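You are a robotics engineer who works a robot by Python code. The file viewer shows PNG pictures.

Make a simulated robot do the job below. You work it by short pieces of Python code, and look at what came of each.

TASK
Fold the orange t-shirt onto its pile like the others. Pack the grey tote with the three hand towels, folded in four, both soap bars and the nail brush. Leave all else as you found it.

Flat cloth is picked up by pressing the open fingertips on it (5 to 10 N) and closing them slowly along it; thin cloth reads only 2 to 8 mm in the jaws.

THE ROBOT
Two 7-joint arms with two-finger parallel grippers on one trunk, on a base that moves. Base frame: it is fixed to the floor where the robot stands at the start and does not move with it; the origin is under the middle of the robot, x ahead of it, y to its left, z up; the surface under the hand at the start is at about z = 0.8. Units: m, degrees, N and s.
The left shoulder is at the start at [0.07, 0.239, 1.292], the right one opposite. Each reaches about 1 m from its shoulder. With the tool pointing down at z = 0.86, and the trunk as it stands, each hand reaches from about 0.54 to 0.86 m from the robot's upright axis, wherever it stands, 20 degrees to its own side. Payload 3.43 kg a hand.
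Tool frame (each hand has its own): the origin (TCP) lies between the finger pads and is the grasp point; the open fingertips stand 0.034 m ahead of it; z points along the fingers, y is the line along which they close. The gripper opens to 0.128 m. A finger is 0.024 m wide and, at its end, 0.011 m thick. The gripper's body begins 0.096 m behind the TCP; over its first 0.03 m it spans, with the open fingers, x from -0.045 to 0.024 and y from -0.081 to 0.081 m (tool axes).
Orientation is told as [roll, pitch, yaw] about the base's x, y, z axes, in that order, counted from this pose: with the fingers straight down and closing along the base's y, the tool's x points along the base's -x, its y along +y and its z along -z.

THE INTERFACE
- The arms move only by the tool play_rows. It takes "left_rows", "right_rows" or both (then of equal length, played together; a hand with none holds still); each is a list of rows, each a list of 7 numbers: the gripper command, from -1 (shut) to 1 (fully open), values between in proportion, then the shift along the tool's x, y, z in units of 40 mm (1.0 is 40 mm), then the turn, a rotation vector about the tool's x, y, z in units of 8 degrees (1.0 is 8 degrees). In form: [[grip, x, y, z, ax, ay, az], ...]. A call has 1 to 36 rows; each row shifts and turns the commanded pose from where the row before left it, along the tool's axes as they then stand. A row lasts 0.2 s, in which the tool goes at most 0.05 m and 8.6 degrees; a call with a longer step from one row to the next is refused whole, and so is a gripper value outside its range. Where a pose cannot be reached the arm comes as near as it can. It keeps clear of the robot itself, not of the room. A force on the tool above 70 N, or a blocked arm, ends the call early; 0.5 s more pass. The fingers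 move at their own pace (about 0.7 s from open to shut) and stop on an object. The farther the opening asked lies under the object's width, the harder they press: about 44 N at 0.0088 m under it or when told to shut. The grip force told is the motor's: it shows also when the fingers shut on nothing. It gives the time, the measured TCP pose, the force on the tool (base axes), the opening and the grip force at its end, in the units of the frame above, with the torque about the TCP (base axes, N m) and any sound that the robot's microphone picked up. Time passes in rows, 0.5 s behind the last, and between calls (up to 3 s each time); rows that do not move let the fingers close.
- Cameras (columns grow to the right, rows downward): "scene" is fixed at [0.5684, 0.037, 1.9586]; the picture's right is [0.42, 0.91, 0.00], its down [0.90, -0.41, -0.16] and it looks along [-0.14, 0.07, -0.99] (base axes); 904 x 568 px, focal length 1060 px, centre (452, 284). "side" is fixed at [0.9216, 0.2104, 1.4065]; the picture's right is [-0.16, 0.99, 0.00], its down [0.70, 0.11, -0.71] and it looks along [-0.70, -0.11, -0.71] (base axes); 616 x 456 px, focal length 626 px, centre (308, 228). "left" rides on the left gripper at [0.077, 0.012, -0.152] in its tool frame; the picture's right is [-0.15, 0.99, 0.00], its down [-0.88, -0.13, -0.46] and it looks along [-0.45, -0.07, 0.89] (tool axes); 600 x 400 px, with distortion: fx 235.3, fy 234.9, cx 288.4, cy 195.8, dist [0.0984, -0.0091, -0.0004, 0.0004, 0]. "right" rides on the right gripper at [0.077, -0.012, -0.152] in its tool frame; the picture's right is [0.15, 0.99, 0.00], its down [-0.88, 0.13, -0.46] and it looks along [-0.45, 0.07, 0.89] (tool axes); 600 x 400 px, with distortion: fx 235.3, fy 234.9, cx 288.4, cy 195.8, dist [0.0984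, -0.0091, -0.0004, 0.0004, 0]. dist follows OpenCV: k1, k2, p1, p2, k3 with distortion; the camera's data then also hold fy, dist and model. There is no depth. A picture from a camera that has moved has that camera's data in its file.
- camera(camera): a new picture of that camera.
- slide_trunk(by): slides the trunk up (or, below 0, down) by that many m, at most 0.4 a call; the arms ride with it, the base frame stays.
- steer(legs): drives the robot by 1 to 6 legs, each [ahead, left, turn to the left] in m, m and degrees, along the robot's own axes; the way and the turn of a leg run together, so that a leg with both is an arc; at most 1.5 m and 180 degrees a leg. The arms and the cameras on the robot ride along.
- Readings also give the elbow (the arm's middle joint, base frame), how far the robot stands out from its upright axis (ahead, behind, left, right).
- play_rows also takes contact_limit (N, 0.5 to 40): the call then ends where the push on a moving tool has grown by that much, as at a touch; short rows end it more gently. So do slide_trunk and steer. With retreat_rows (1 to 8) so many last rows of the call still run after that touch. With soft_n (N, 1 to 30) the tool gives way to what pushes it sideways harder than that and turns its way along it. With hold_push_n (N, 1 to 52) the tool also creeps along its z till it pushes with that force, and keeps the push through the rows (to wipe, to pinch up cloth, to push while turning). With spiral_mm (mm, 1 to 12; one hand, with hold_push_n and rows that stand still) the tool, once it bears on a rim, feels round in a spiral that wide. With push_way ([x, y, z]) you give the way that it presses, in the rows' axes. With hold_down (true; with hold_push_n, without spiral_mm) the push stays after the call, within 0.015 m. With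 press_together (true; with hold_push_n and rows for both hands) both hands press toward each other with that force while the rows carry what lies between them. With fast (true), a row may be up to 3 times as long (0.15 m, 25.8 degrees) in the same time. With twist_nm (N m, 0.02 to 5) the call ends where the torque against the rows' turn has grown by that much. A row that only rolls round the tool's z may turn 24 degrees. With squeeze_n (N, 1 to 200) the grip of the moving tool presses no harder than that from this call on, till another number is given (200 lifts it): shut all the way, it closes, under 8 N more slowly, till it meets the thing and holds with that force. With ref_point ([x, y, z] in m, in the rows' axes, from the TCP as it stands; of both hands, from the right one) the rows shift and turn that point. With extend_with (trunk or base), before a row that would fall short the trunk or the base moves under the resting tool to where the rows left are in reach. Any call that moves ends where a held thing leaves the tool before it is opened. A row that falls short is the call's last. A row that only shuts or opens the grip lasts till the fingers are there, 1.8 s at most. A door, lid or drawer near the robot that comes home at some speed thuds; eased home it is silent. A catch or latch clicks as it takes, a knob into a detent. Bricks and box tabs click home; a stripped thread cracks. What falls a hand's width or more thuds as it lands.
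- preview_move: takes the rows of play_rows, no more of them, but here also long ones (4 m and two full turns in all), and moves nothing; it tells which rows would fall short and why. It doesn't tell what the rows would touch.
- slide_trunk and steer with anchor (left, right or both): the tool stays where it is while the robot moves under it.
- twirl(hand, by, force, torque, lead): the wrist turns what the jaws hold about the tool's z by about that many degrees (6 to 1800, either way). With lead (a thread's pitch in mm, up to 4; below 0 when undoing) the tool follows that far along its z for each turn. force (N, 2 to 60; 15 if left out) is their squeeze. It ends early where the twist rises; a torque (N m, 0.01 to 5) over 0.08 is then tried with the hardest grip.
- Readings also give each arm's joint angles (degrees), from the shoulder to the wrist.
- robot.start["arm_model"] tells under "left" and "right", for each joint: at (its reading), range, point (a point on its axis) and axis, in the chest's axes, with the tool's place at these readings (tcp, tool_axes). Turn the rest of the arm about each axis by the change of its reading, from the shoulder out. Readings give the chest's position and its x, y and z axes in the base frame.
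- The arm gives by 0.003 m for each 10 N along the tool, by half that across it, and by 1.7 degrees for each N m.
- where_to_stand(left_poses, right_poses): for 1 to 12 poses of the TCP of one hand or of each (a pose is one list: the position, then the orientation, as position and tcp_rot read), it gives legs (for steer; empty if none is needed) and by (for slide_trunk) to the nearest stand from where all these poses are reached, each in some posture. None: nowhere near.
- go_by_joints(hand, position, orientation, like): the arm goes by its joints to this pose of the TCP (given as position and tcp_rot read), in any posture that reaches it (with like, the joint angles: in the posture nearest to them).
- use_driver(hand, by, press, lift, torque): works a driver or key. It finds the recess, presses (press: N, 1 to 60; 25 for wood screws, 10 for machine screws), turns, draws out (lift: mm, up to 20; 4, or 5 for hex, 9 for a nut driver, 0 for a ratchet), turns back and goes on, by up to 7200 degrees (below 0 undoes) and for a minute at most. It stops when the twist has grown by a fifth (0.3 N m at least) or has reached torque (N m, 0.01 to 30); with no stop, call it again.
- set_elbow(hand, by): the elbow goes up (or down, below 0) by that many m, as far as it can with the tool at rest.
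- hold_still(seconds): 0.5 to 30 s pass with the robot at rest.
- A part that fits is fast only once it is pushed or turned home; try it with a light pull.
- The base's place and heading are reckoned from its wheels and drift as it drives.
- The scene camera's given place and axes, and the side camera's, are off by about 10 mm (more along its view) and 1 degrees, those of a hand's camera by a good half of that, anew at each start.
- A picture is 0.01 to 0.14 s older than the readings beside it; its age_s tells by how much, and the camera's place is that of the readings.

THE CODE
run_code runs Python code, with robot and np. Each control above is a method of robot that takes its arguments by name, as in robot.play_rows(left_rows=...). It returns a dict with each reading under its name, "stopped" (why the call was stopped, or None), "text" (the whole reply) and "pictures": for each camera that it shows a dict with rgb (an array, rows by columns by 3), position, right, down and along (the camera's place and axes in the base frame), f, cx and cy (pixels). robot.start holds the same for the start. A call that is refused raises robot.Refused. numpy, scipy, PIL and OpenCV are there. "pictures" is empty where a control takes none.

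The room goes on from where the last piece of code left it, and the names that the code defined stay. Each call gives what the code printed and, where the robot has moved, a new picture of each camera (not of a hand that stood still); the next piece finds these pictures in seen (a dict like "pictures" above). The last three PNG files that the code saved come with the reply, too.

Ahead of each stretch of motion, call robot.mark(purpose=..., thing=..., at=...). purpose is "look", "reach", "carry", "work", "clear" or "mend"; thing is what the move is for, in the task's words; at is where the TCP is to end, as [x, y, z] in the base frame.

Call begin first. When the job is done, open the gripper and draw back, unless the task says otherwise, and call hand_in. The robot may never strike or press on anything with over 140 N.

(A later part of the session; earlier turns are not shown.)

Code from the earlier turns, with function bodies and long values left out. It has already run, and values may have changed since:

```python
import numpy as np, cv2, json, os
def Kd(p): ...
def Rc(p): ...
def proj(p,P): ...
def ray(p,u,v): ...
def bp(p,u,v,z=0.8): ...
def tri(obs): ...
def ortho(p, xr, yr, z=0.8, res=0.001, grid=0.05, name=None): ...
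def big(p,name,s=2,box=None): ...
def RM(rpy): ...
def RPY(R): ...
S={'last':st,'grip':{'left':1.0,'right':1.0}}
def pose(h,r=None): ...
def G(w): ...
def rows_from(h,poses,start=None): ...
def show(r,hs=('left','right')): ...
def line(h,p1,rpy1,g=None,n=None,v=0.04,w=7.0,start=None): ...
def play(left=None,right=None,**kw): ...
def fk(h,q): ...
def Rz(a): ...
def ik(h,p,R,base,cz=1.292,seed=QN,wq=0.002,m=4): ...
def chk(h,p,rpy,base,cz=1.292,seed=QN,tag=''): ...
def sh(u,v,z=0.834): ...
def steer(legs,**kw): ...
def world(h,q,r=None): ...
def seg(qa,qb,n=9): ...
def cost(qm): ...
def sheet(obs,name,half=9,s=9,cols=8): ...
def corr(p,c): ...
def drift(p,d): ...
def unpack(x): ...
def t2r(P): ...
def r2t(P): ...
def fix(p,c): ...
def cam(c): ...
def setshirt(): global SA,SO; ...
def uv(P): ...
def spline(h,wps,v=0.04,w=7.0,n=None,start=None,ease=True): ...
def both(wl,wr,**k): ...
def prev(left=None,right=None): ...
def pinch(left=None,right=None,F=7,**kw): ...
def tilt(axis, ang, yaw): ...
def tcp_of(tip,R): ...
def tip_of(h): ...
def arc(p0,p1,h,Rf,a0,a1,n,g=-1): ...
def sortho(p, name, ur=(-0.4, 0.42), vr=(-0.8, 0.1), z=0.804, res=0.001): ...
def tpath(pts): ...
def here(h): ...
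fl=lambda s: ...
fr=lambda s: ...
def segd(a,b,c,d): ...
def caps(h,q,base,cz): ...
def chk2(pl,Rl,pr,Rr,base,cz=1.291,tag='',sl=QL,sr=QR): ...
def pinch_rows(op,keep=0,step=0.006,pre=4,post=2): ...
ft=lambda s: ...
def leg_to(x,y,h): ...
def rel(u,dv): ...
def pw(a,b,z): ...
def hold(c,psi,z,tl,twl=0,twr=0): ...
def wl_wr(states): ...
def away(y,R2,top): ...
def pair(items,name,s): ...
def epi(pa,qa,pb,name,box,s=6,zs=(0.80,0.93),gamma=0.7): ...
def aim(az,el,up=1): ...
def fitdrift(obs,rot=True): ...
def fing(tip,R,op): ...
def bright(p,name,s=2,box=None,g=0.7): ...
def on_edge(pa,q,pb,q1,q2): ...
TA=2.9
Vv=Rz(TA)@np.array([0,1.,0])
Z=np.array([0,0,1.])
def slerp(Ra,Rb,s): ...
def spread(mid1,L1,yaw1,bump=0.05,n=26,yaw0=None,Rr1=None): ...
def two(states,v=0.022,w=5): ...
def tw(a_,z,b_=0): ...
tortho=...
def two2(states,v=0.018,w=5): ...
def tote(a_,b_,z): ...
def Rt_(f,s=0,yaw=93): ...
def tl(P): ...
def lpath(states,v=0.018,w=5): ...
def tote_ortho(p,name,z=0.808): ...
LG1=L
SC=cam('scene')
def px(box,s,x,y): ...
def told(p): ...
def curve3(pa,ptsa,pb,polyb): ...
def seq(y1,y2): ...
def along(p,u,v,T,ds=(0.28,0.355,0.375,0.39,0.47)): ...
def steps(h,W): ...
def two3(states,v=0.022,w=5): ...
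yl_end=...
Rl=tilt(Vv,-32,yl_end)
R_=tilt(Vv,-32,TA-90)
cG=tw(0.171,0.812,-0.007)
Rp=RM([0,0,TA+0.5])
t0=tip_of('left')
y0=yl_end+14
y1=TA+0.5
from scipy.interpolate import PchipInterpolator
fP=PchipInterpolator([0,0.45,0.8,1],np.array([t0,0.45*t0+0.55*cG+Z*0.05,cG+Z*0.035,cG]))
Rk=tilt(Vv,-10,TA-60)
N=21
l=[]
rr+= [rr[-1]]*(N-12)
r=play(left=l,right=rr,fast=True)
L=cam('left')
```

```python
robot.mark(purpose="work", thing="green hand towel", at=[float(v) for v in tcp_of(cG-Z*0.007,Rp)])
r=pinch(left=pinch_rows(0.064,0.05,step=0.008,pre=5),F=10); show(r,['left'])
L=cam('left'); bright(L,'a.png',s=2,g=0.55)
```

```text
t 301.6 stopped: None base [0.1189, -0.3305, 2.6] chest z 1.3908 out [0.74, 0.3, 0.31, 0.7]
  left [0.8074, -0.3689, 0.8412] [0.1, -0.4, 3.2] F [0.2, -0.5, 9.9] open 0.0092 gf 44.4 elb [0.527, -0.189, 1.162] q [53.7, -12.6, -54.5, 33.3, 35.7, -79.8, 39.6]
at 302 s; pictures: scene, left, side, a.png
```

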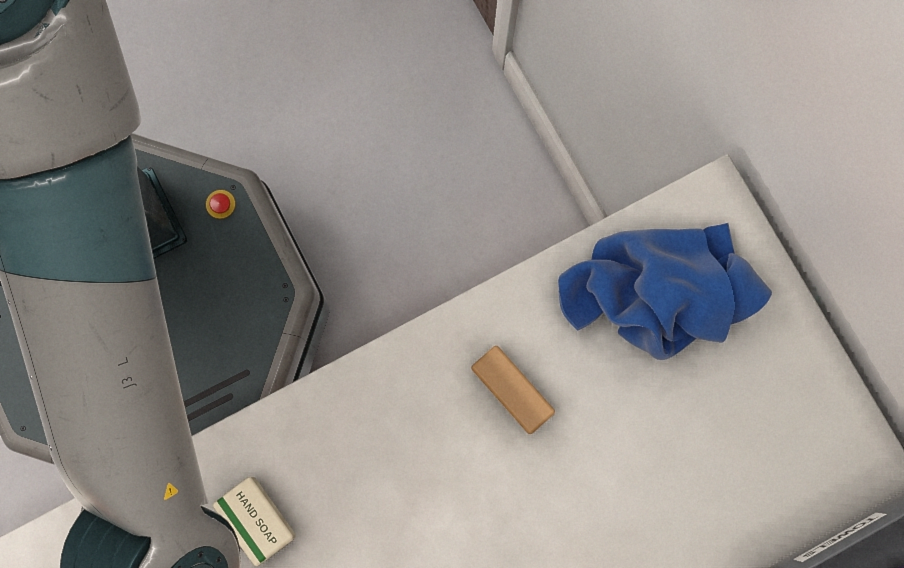

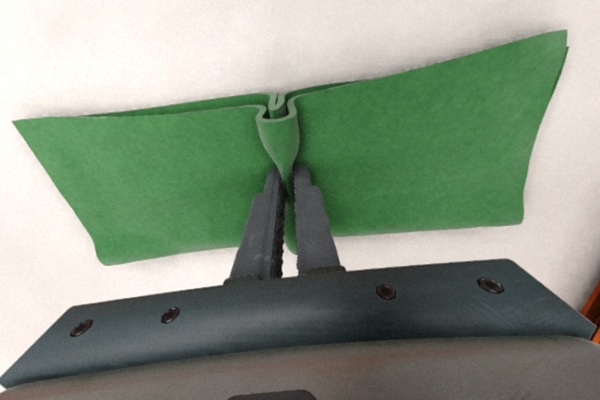

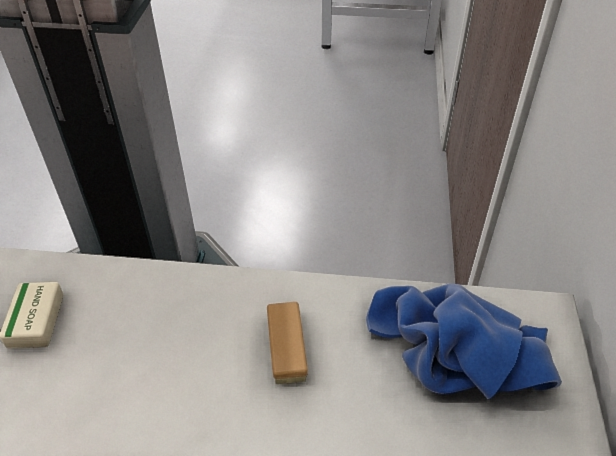

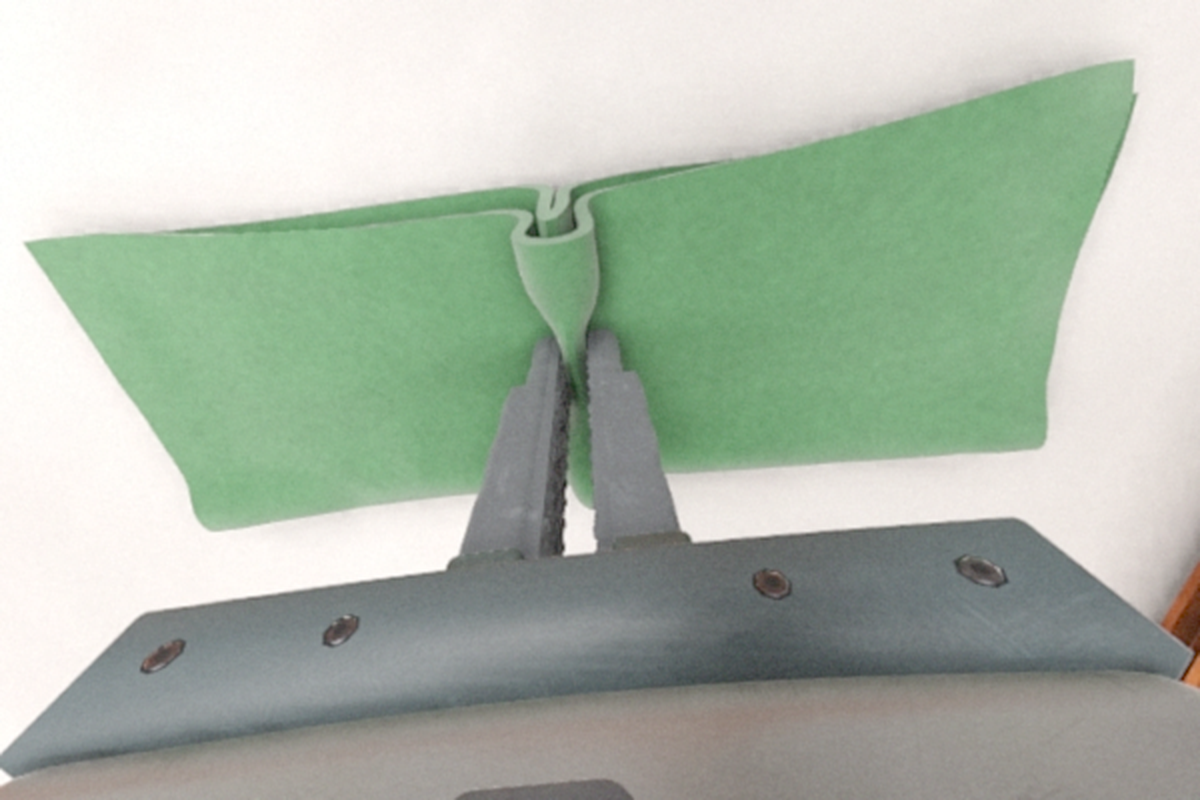

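```python
t0=tip_of('left'); R25=RM([0,0,25])
robot.mark(purpose="carry", thing="green hand towel", at=[float(v) for v in tcp_of(tote(0.285,0,1.11),Rt_(22))])
l=spline('left',[(tcp_of(t0+Z*0.06,Rp),Rp,None),(tcp_of(t0+Z*0.19,Rp),Rp,None),(tcp_of(np.array([0.80,-0.33,1.125]),R25),R25,None)],v=0.024,w=5)
print(len(l))
if prev(left=l):
    r=play(left=l); show(r,['left'])
    Rr=cam('right'); L=cam('left'); bright(L,'a.png',s=2,g=0.55)
    if r['left_opening']>0.006:
        r=steer([leg_to(0.347,-0.322,2.9)]); show(r,['left','right'])
```

```text
16
every row is in reach
t 305.5 stopped: None base [0.1189, -0.3305, 2.6] chest z 1.3908 out [0.74, 0.3, 0.32, 0.7]
  left [0.8006, -0.3277, 1.1543] [0.0, 0.4, 24.7] F [-0.1, 0.0, -1.0] open 0.0083 gf 41.9 elb [0.596, -0.072, 1.291] q [74.4, 3.2, -61.0, 71.2, 65.0, -109.9, 81.7]
t 309.1 stopped: None base [0.3546, -0.3171, 2.7] chest z 1.3908 out [0.74, 0.3, 0.32, 0.7]
  left [1.0309, -0.3133, 1.1553] [0.1, 0.4, 25.4] F [0.2, 0.2, -0.6] open 0.0083 gf 42.0 elb [0.826, -0.059, 1.291] q [74.4, 3.1, -60.9, 71.2, 65.0, -110.1, 82.0]
  right [0.8978, -0.6569, 1.0529] [8.9, -4.9, -57.2] F [-0.1, 0.6, 0.3] open 0.0608 gf 0.1 elb [0.644, -0.922, 1.328] q [70.7, 66.3, -83.4, 120.6, -110.9, 78.3, -64.4]
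at 309 s; pictures: scene, right, left, side, a.png
```

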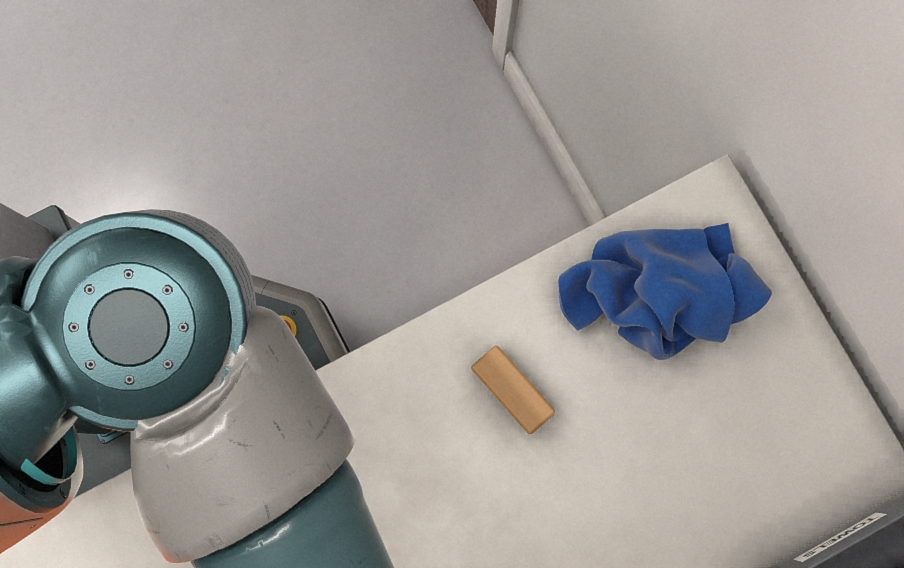

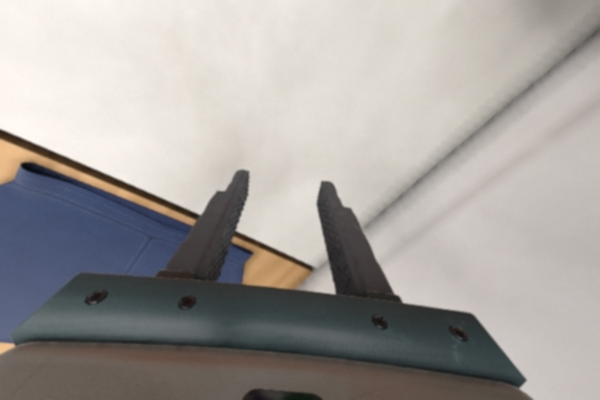

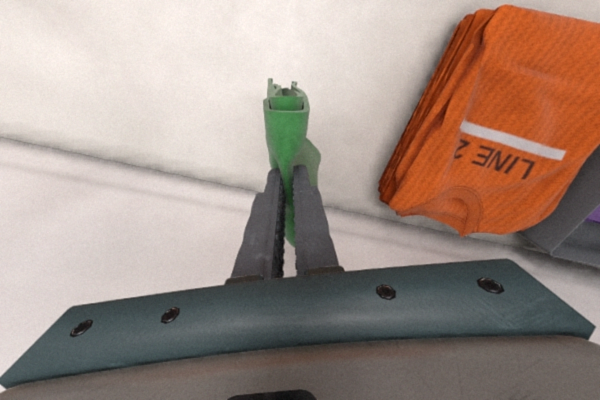

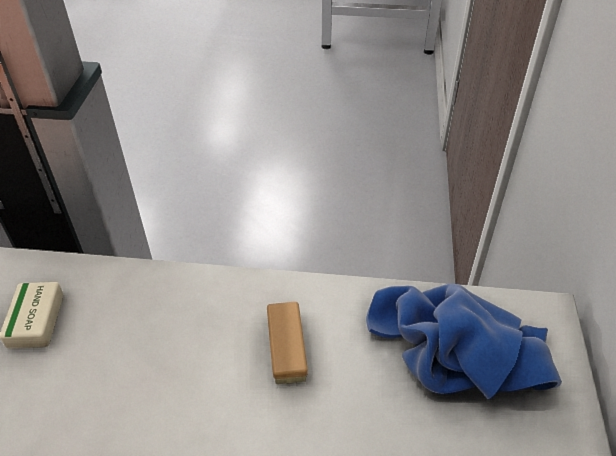

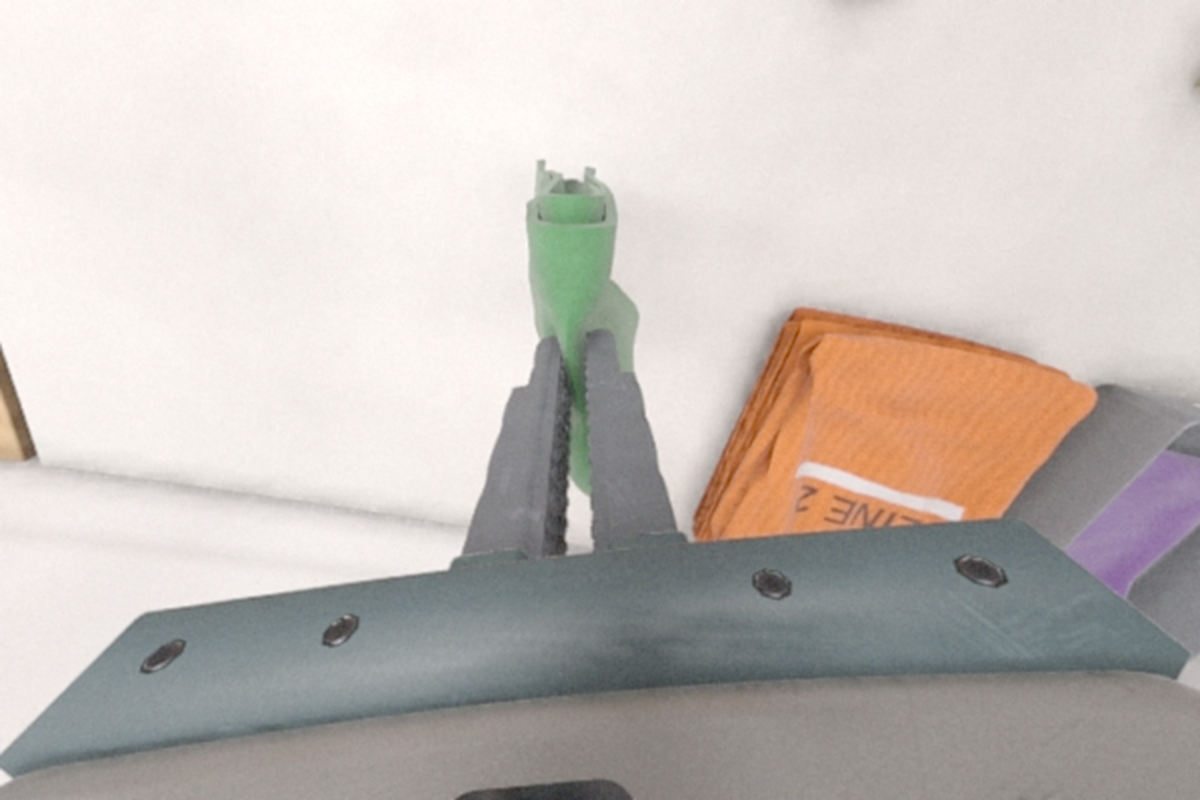

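```python
R60=Rt_(10,0,60)
l=spline('left',[(tcp_of(np.array([1.03,0.05,1.14]),R60),R60,None),(tcp_of(tote(0.275,-0.06,1.125),Rt_(20,0,86)),Rt_(20,0,86),None),(tcp_of(tote(0.28,0,1.09),Rt_(22)),Rt_(22),None)],v=0.034,w=6)
print(len(l))
if prev(left=l):
    r=play(left=l); show(r,['left'])
    r=robot.hold_still(seconds=0.6); S['last']=r
    L=cam('left'); bright(L,'a.png',s=2,g=0.55); _=tote_ortho(L,'b.png',z=0.815)
```

```text
24
every row is in reach
t 316.1 stopped: None base [0.3545, -0.3171, 2.7] chest z 1.3916 out [0.78, 0.3, 0.71, 0.69]
  left [1.0646, 0.3822, 1.1198] [-22.0, -0.1, 93.0] F [-0.1, -1.0, 1.0] open 0.0081 gf 41.5 elb [0.651, 0.271, 1.318] q [70.1, 54.5, -55.0, 49.0, 73.0, -74.2, 79.5]
at 317 s; pictures: scene, left, side, a.png, b.png
```

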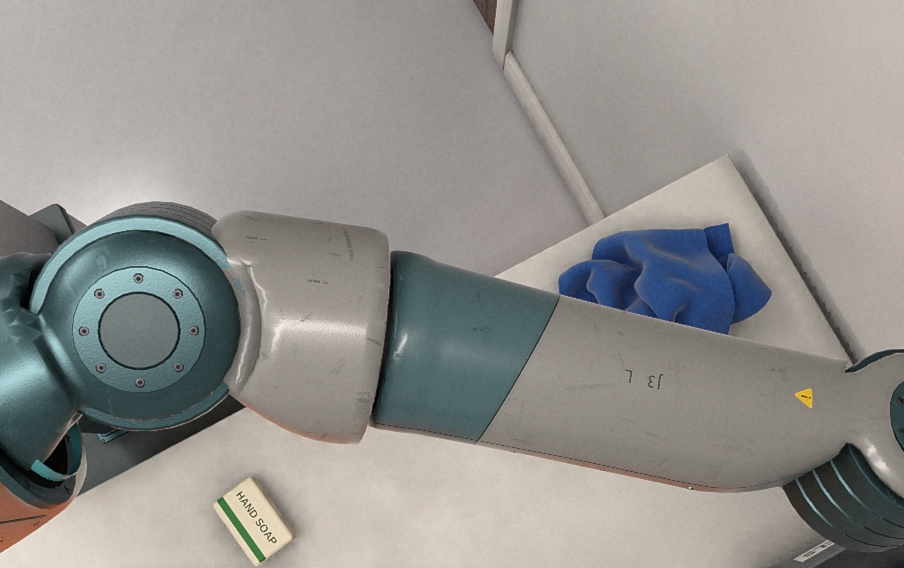

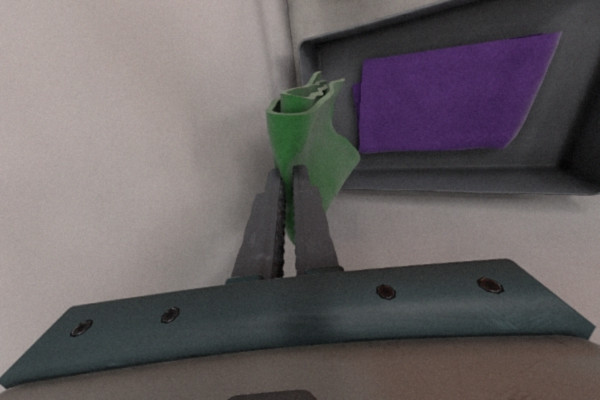

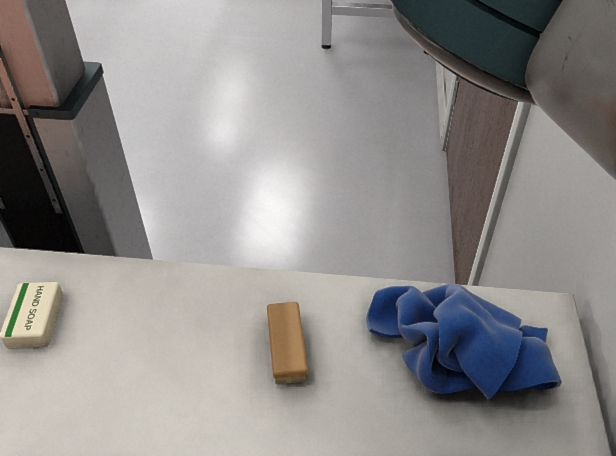

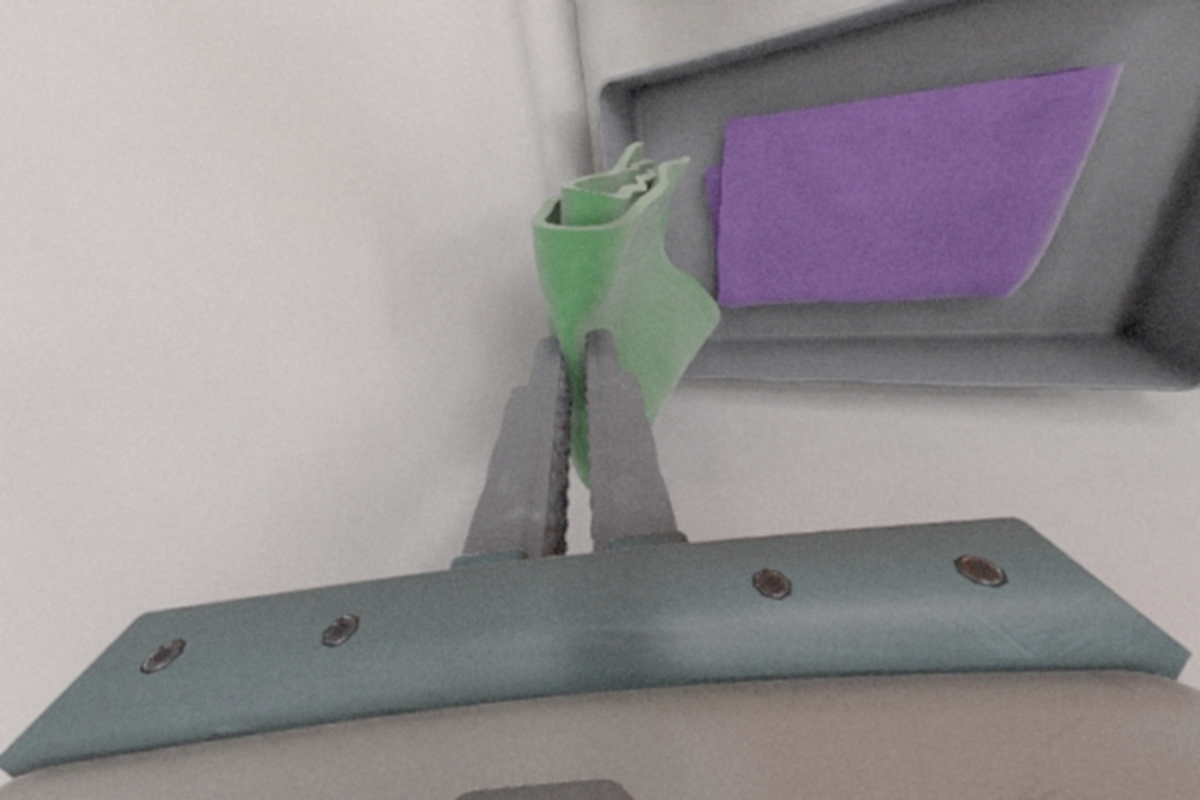

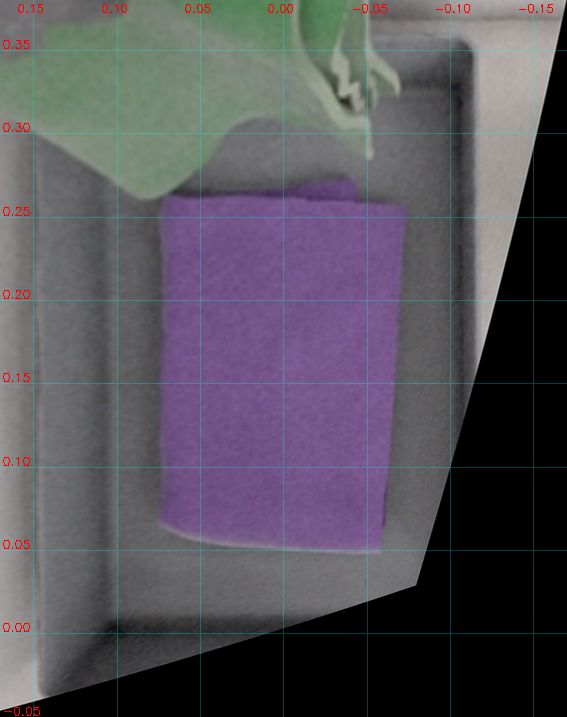

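```python
l=lpath([(0.305,0,1.055,25,None),(0.318,0,1.000,28,None),(0.295,0,0.986,28,None),(0.225,0,0.977,28,None)],v=0.016)
if prev(left=l):
    r=play(left=l); show(r,['left'])
    L=cam('left'); bright(L,'a.png',s=3,box=(150,20,550,300),g=0.55); _=tote_ortho(L,'b.png',z=0.815)
```

```text
every row is in reach
t 321.5 stopped: None base [0.3545, -0.3171, 2.7] chest z 1.3919 out [0.72, 0.3, 0.71, 0.69]
  left [1.0065, 0.3766, 1.0077] [-28.0, 0.2, 93.1] F [-0.5, -0.5, 1.0] open 0.0081 gf 41.1 elb [0.564, 0.305, 1.269] q [49.6, 63.7, -53.0, 65.6, 76.5, -54.8, 86.8]
at 321 s; pictures: scene, left, side, a.png, b.png
```

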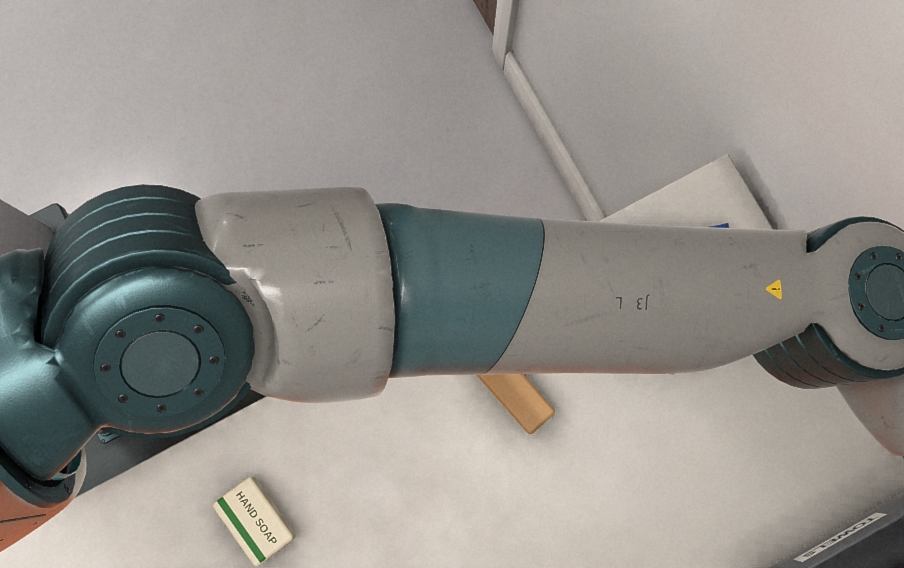

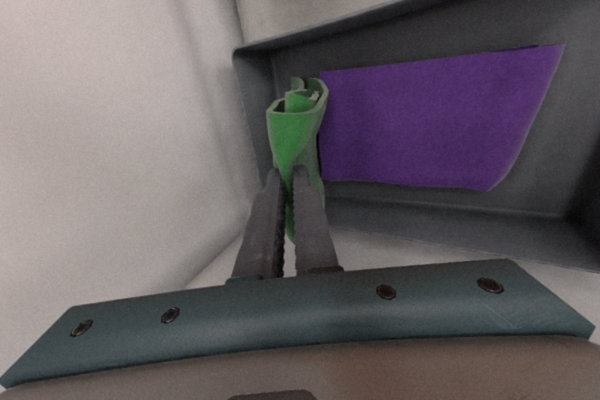

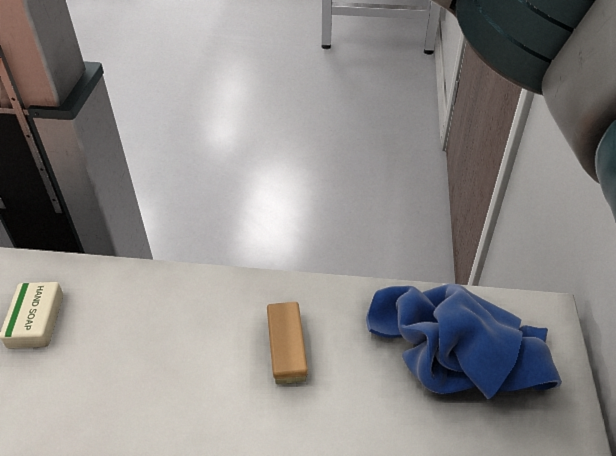

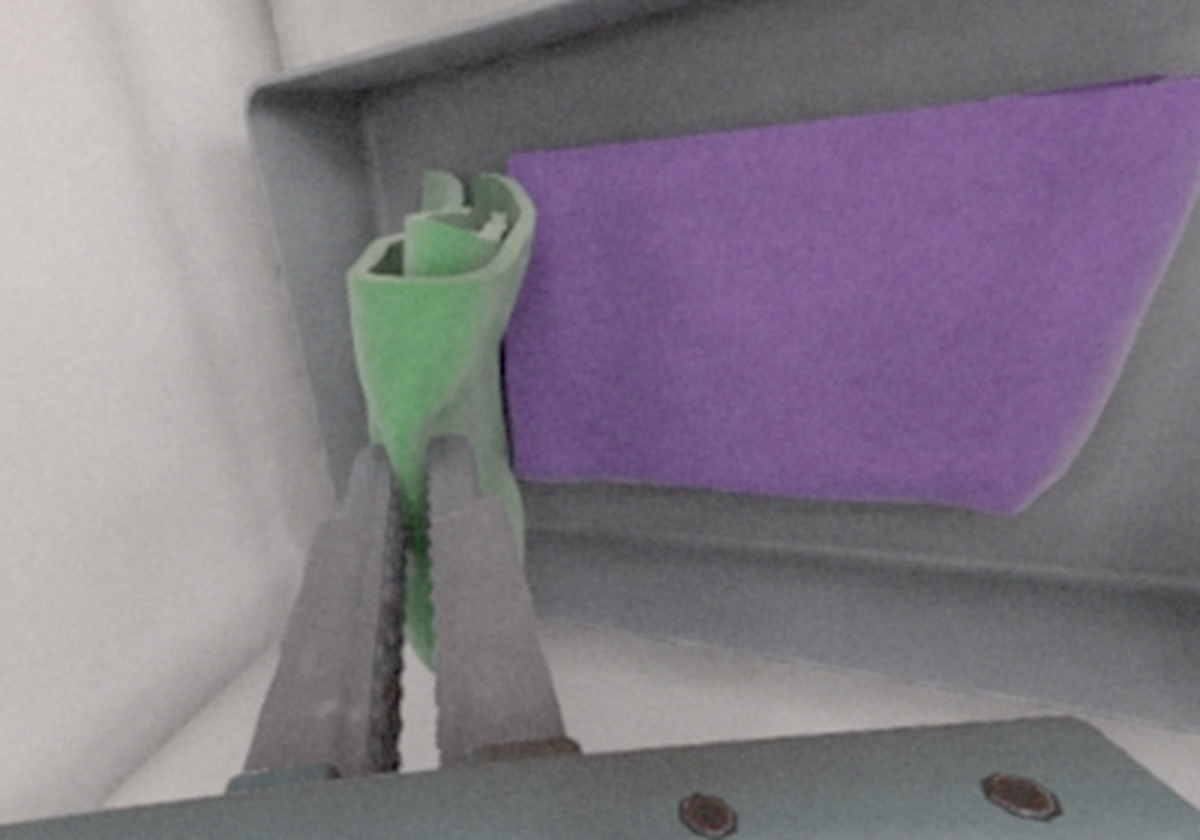

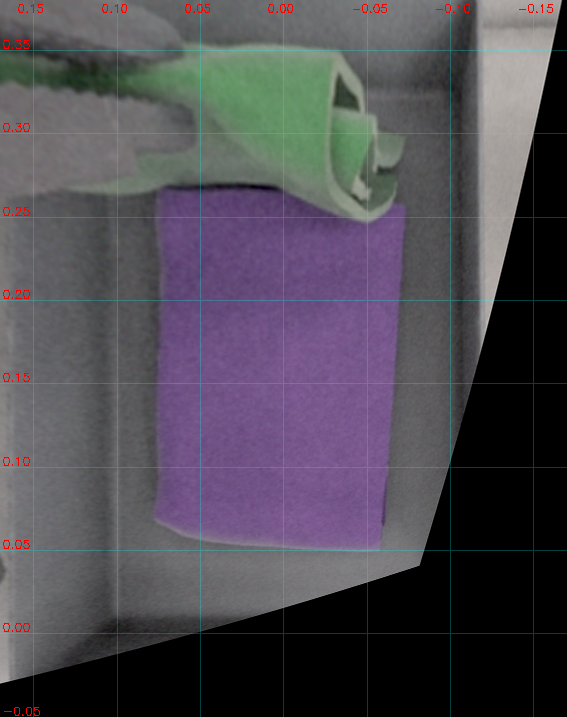

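```python
l=lpath([(0.165,0,0.938,28,None),(0.112,0,0.88,27,None),(0.080,0,0.840,25,None)],v=0.016)
if prev(left=l):
    r=play(left=l); show(r,['left'])
    L=cam('left'); bright(L,'a.png',s=3,box=(60,30,460,310),g=0.55); _=tote_ortho(L,'b.png',z=0.828)
```

```text
every row is in reach
t 325.9 stopped: None base [0.3545, -0.3171, 2.7] chest z 1.3907 out [0.58, 0.3, 0.73, 0.69]
  left [0.8622, 0.3697, 0.871] [-24.9, 0.2, 92.7] F [0.5, -0.6, 1.9] open 0.0081 gf 41.1 elb [0.474, 0.33, 1.265] q [28.1, 72.9, -58.1, 77.4, 78.6, -34.1, 93.0]
at 326 s; pictures: scene, left, side, a.png, b.png
```

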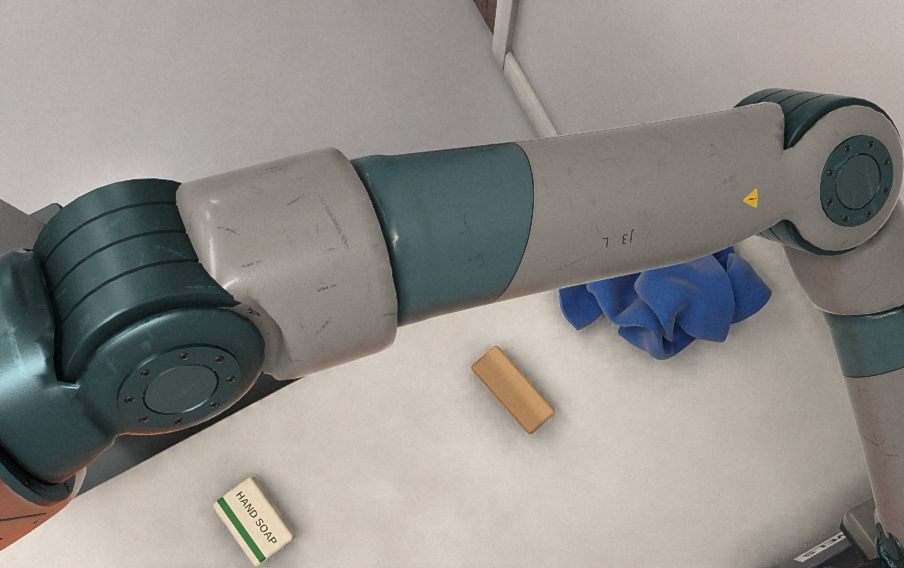

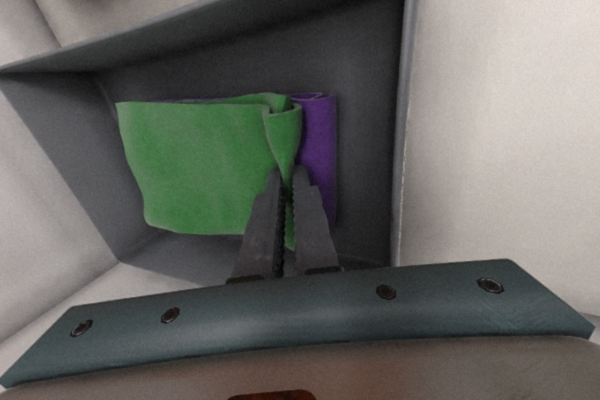

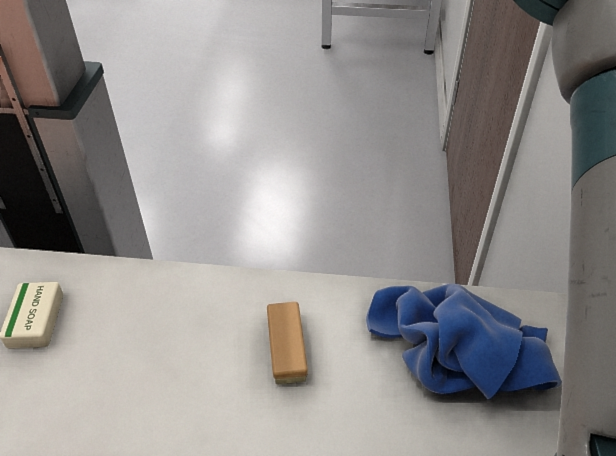

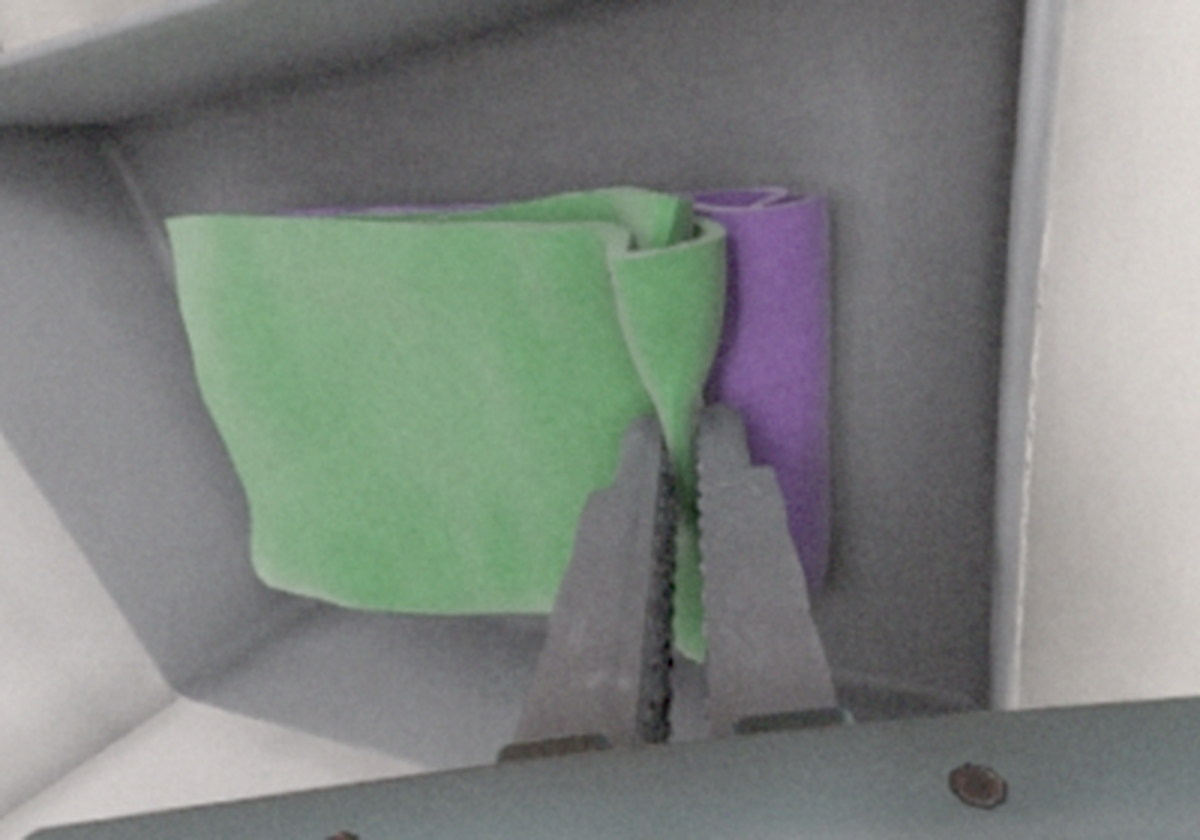

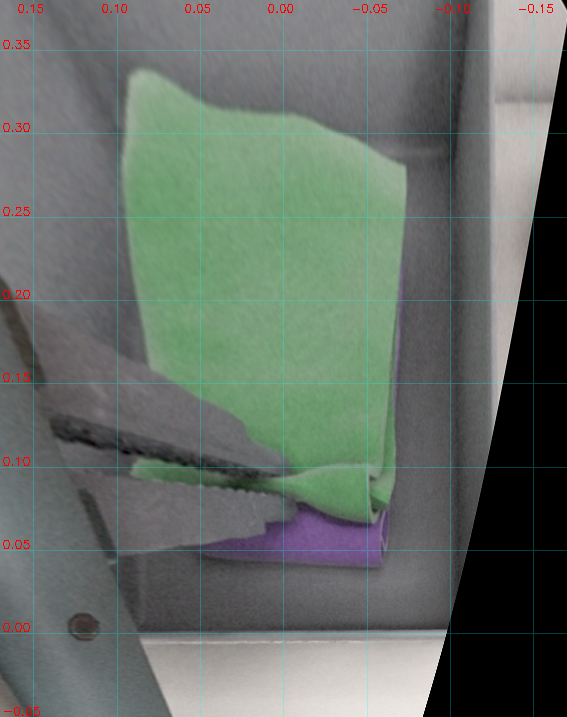

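```python
LT1=L
robot.mark(purpose="clear", thing="green hand towel", at=[float(v) for v in tcp_of(tote(0.07,-0.02,0.96),Rt_(16))])
rows=tpath([here('left'),(tote(0.078,0,0.839),Rt_(25),0.024,3),(tote(0.064,0,0.866),Rt_(21),0.026,3),(tote(0.062,0,0.91),Rt_(18),0.03,2),(tote(0.07,-0.02,0.96),Rt_(16),0.035,2)])
if prev(left=rows):
    r=play(left=rows); show(r,['left'])
    L=cam('left'); LT2=L; bright(L,'a.png',s=4,box=(130,50,400,260),g=0.55); _=tote_ortho(L,'b.png',z=0.835)
```

```text
every row is in reach
t 328.3 stopped: None base [0.3545, -0.3171, 2.7] chest z 1.3907 out [0.58, 0.3, 0.73, 0.69]
  left [0.8585, 0.3483, 0.9925] [-16.0, -0.2, 93.2] F [-0.3, 0.0, 0.5] open 0.0351 gf 0.1 elb [0.4661, 0.344, 1.318] q [37.4, 79.1, -53.9, 89.7, 77.9, -58.3, 100.3]
at 328 s; pictures: scene, left, side, a.png, b.png
```

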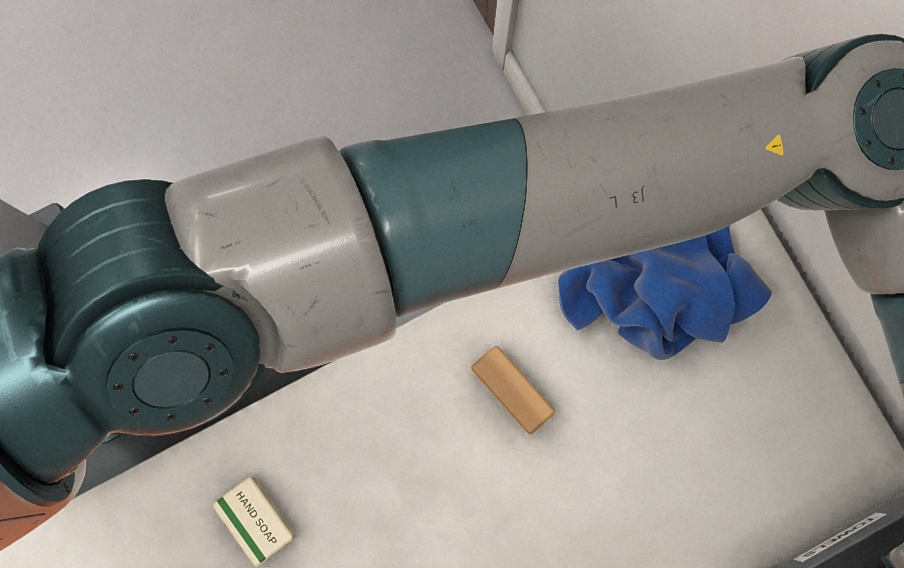

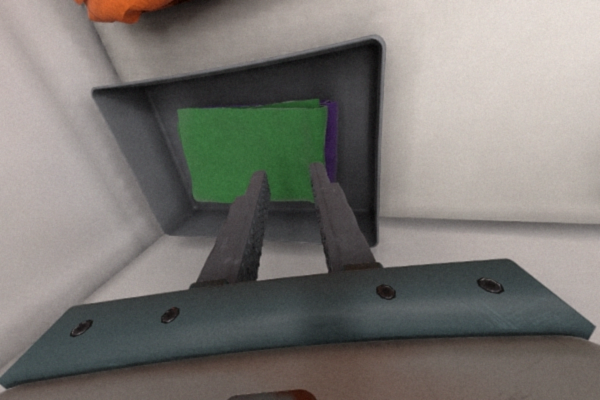

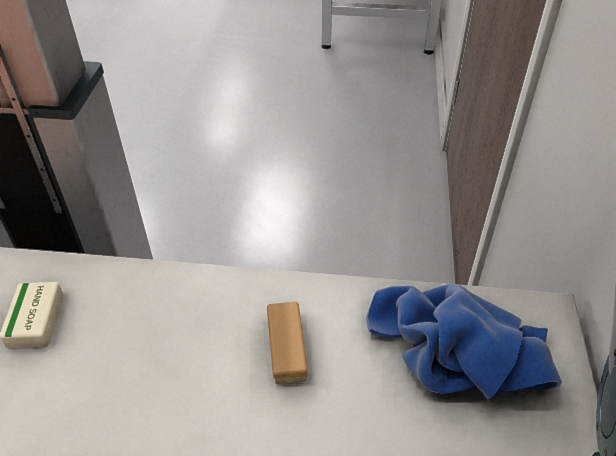

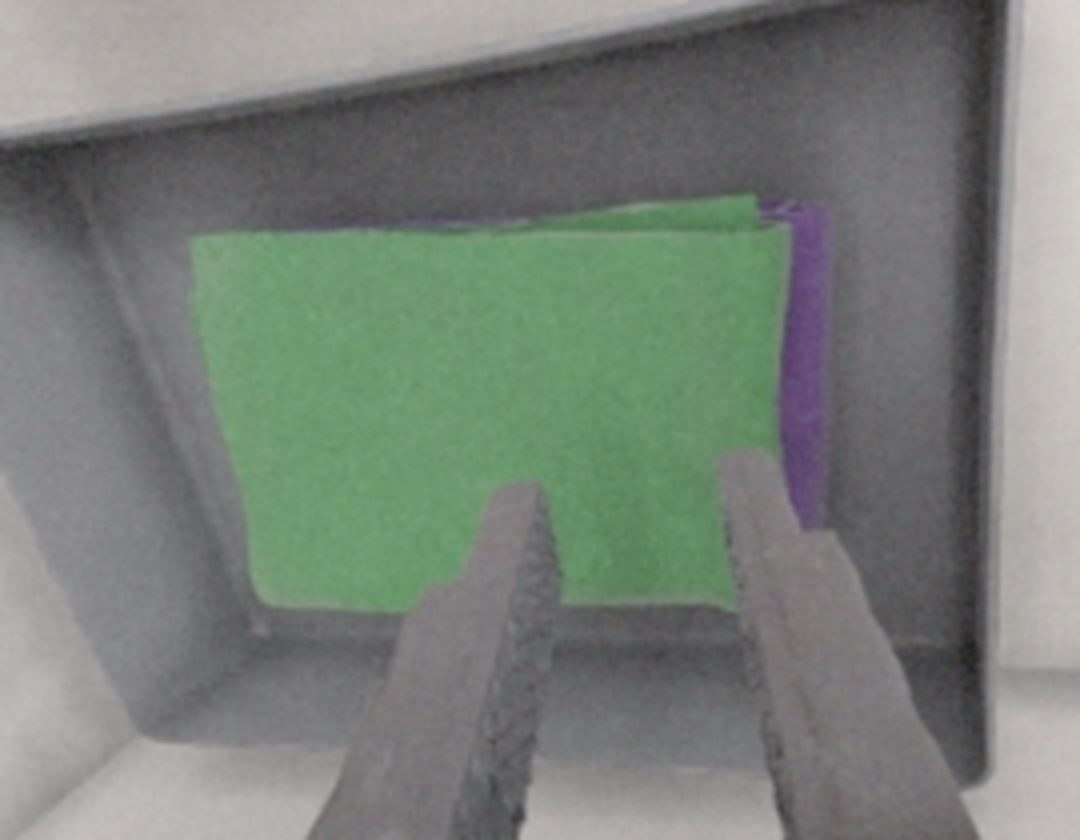

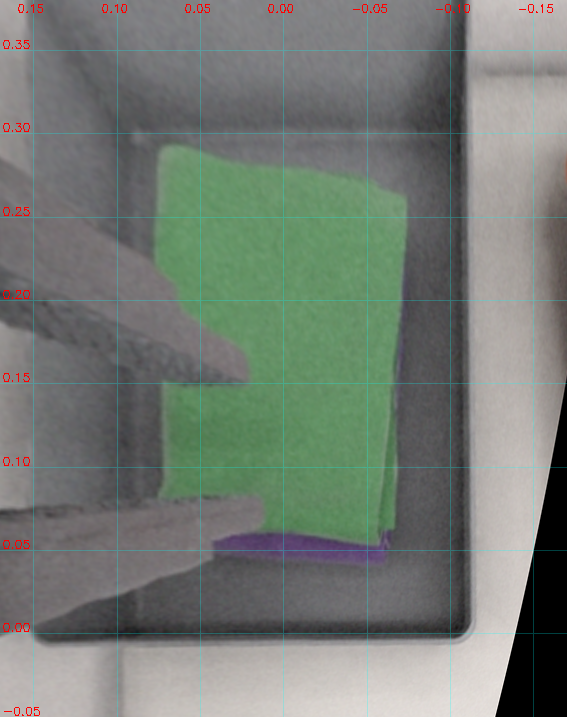

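```python
for a_,b_ in [((168,218),(192,238)),((255,570),(258,598))]:
    X,res=tri([(LT1,*px((60,30),3,*a_)),(LT2,*px((130,50),4,*b_))]); print(tl(X),res)
SD=cam('side')
bright(SD,'a.png',s=5,box=(355,270,575,410),g=0.5)
bright(SC,'b.png',s=5,box=(545,210,785,370),g=0.5)
bright(LG1,'c.png',s=5,box=(370,0,600,215),g=0.55)
```

```text
[ 0.2554 -0.0738  0.842 ] [9.762472646739759e-05, 9.762472646743329e-05]
[0.2643 0.0519 0.8654] [0.0020351837248662294, 0.0020351837248661774]
at 328 s; pictures: a.png, b.png, c.png
```

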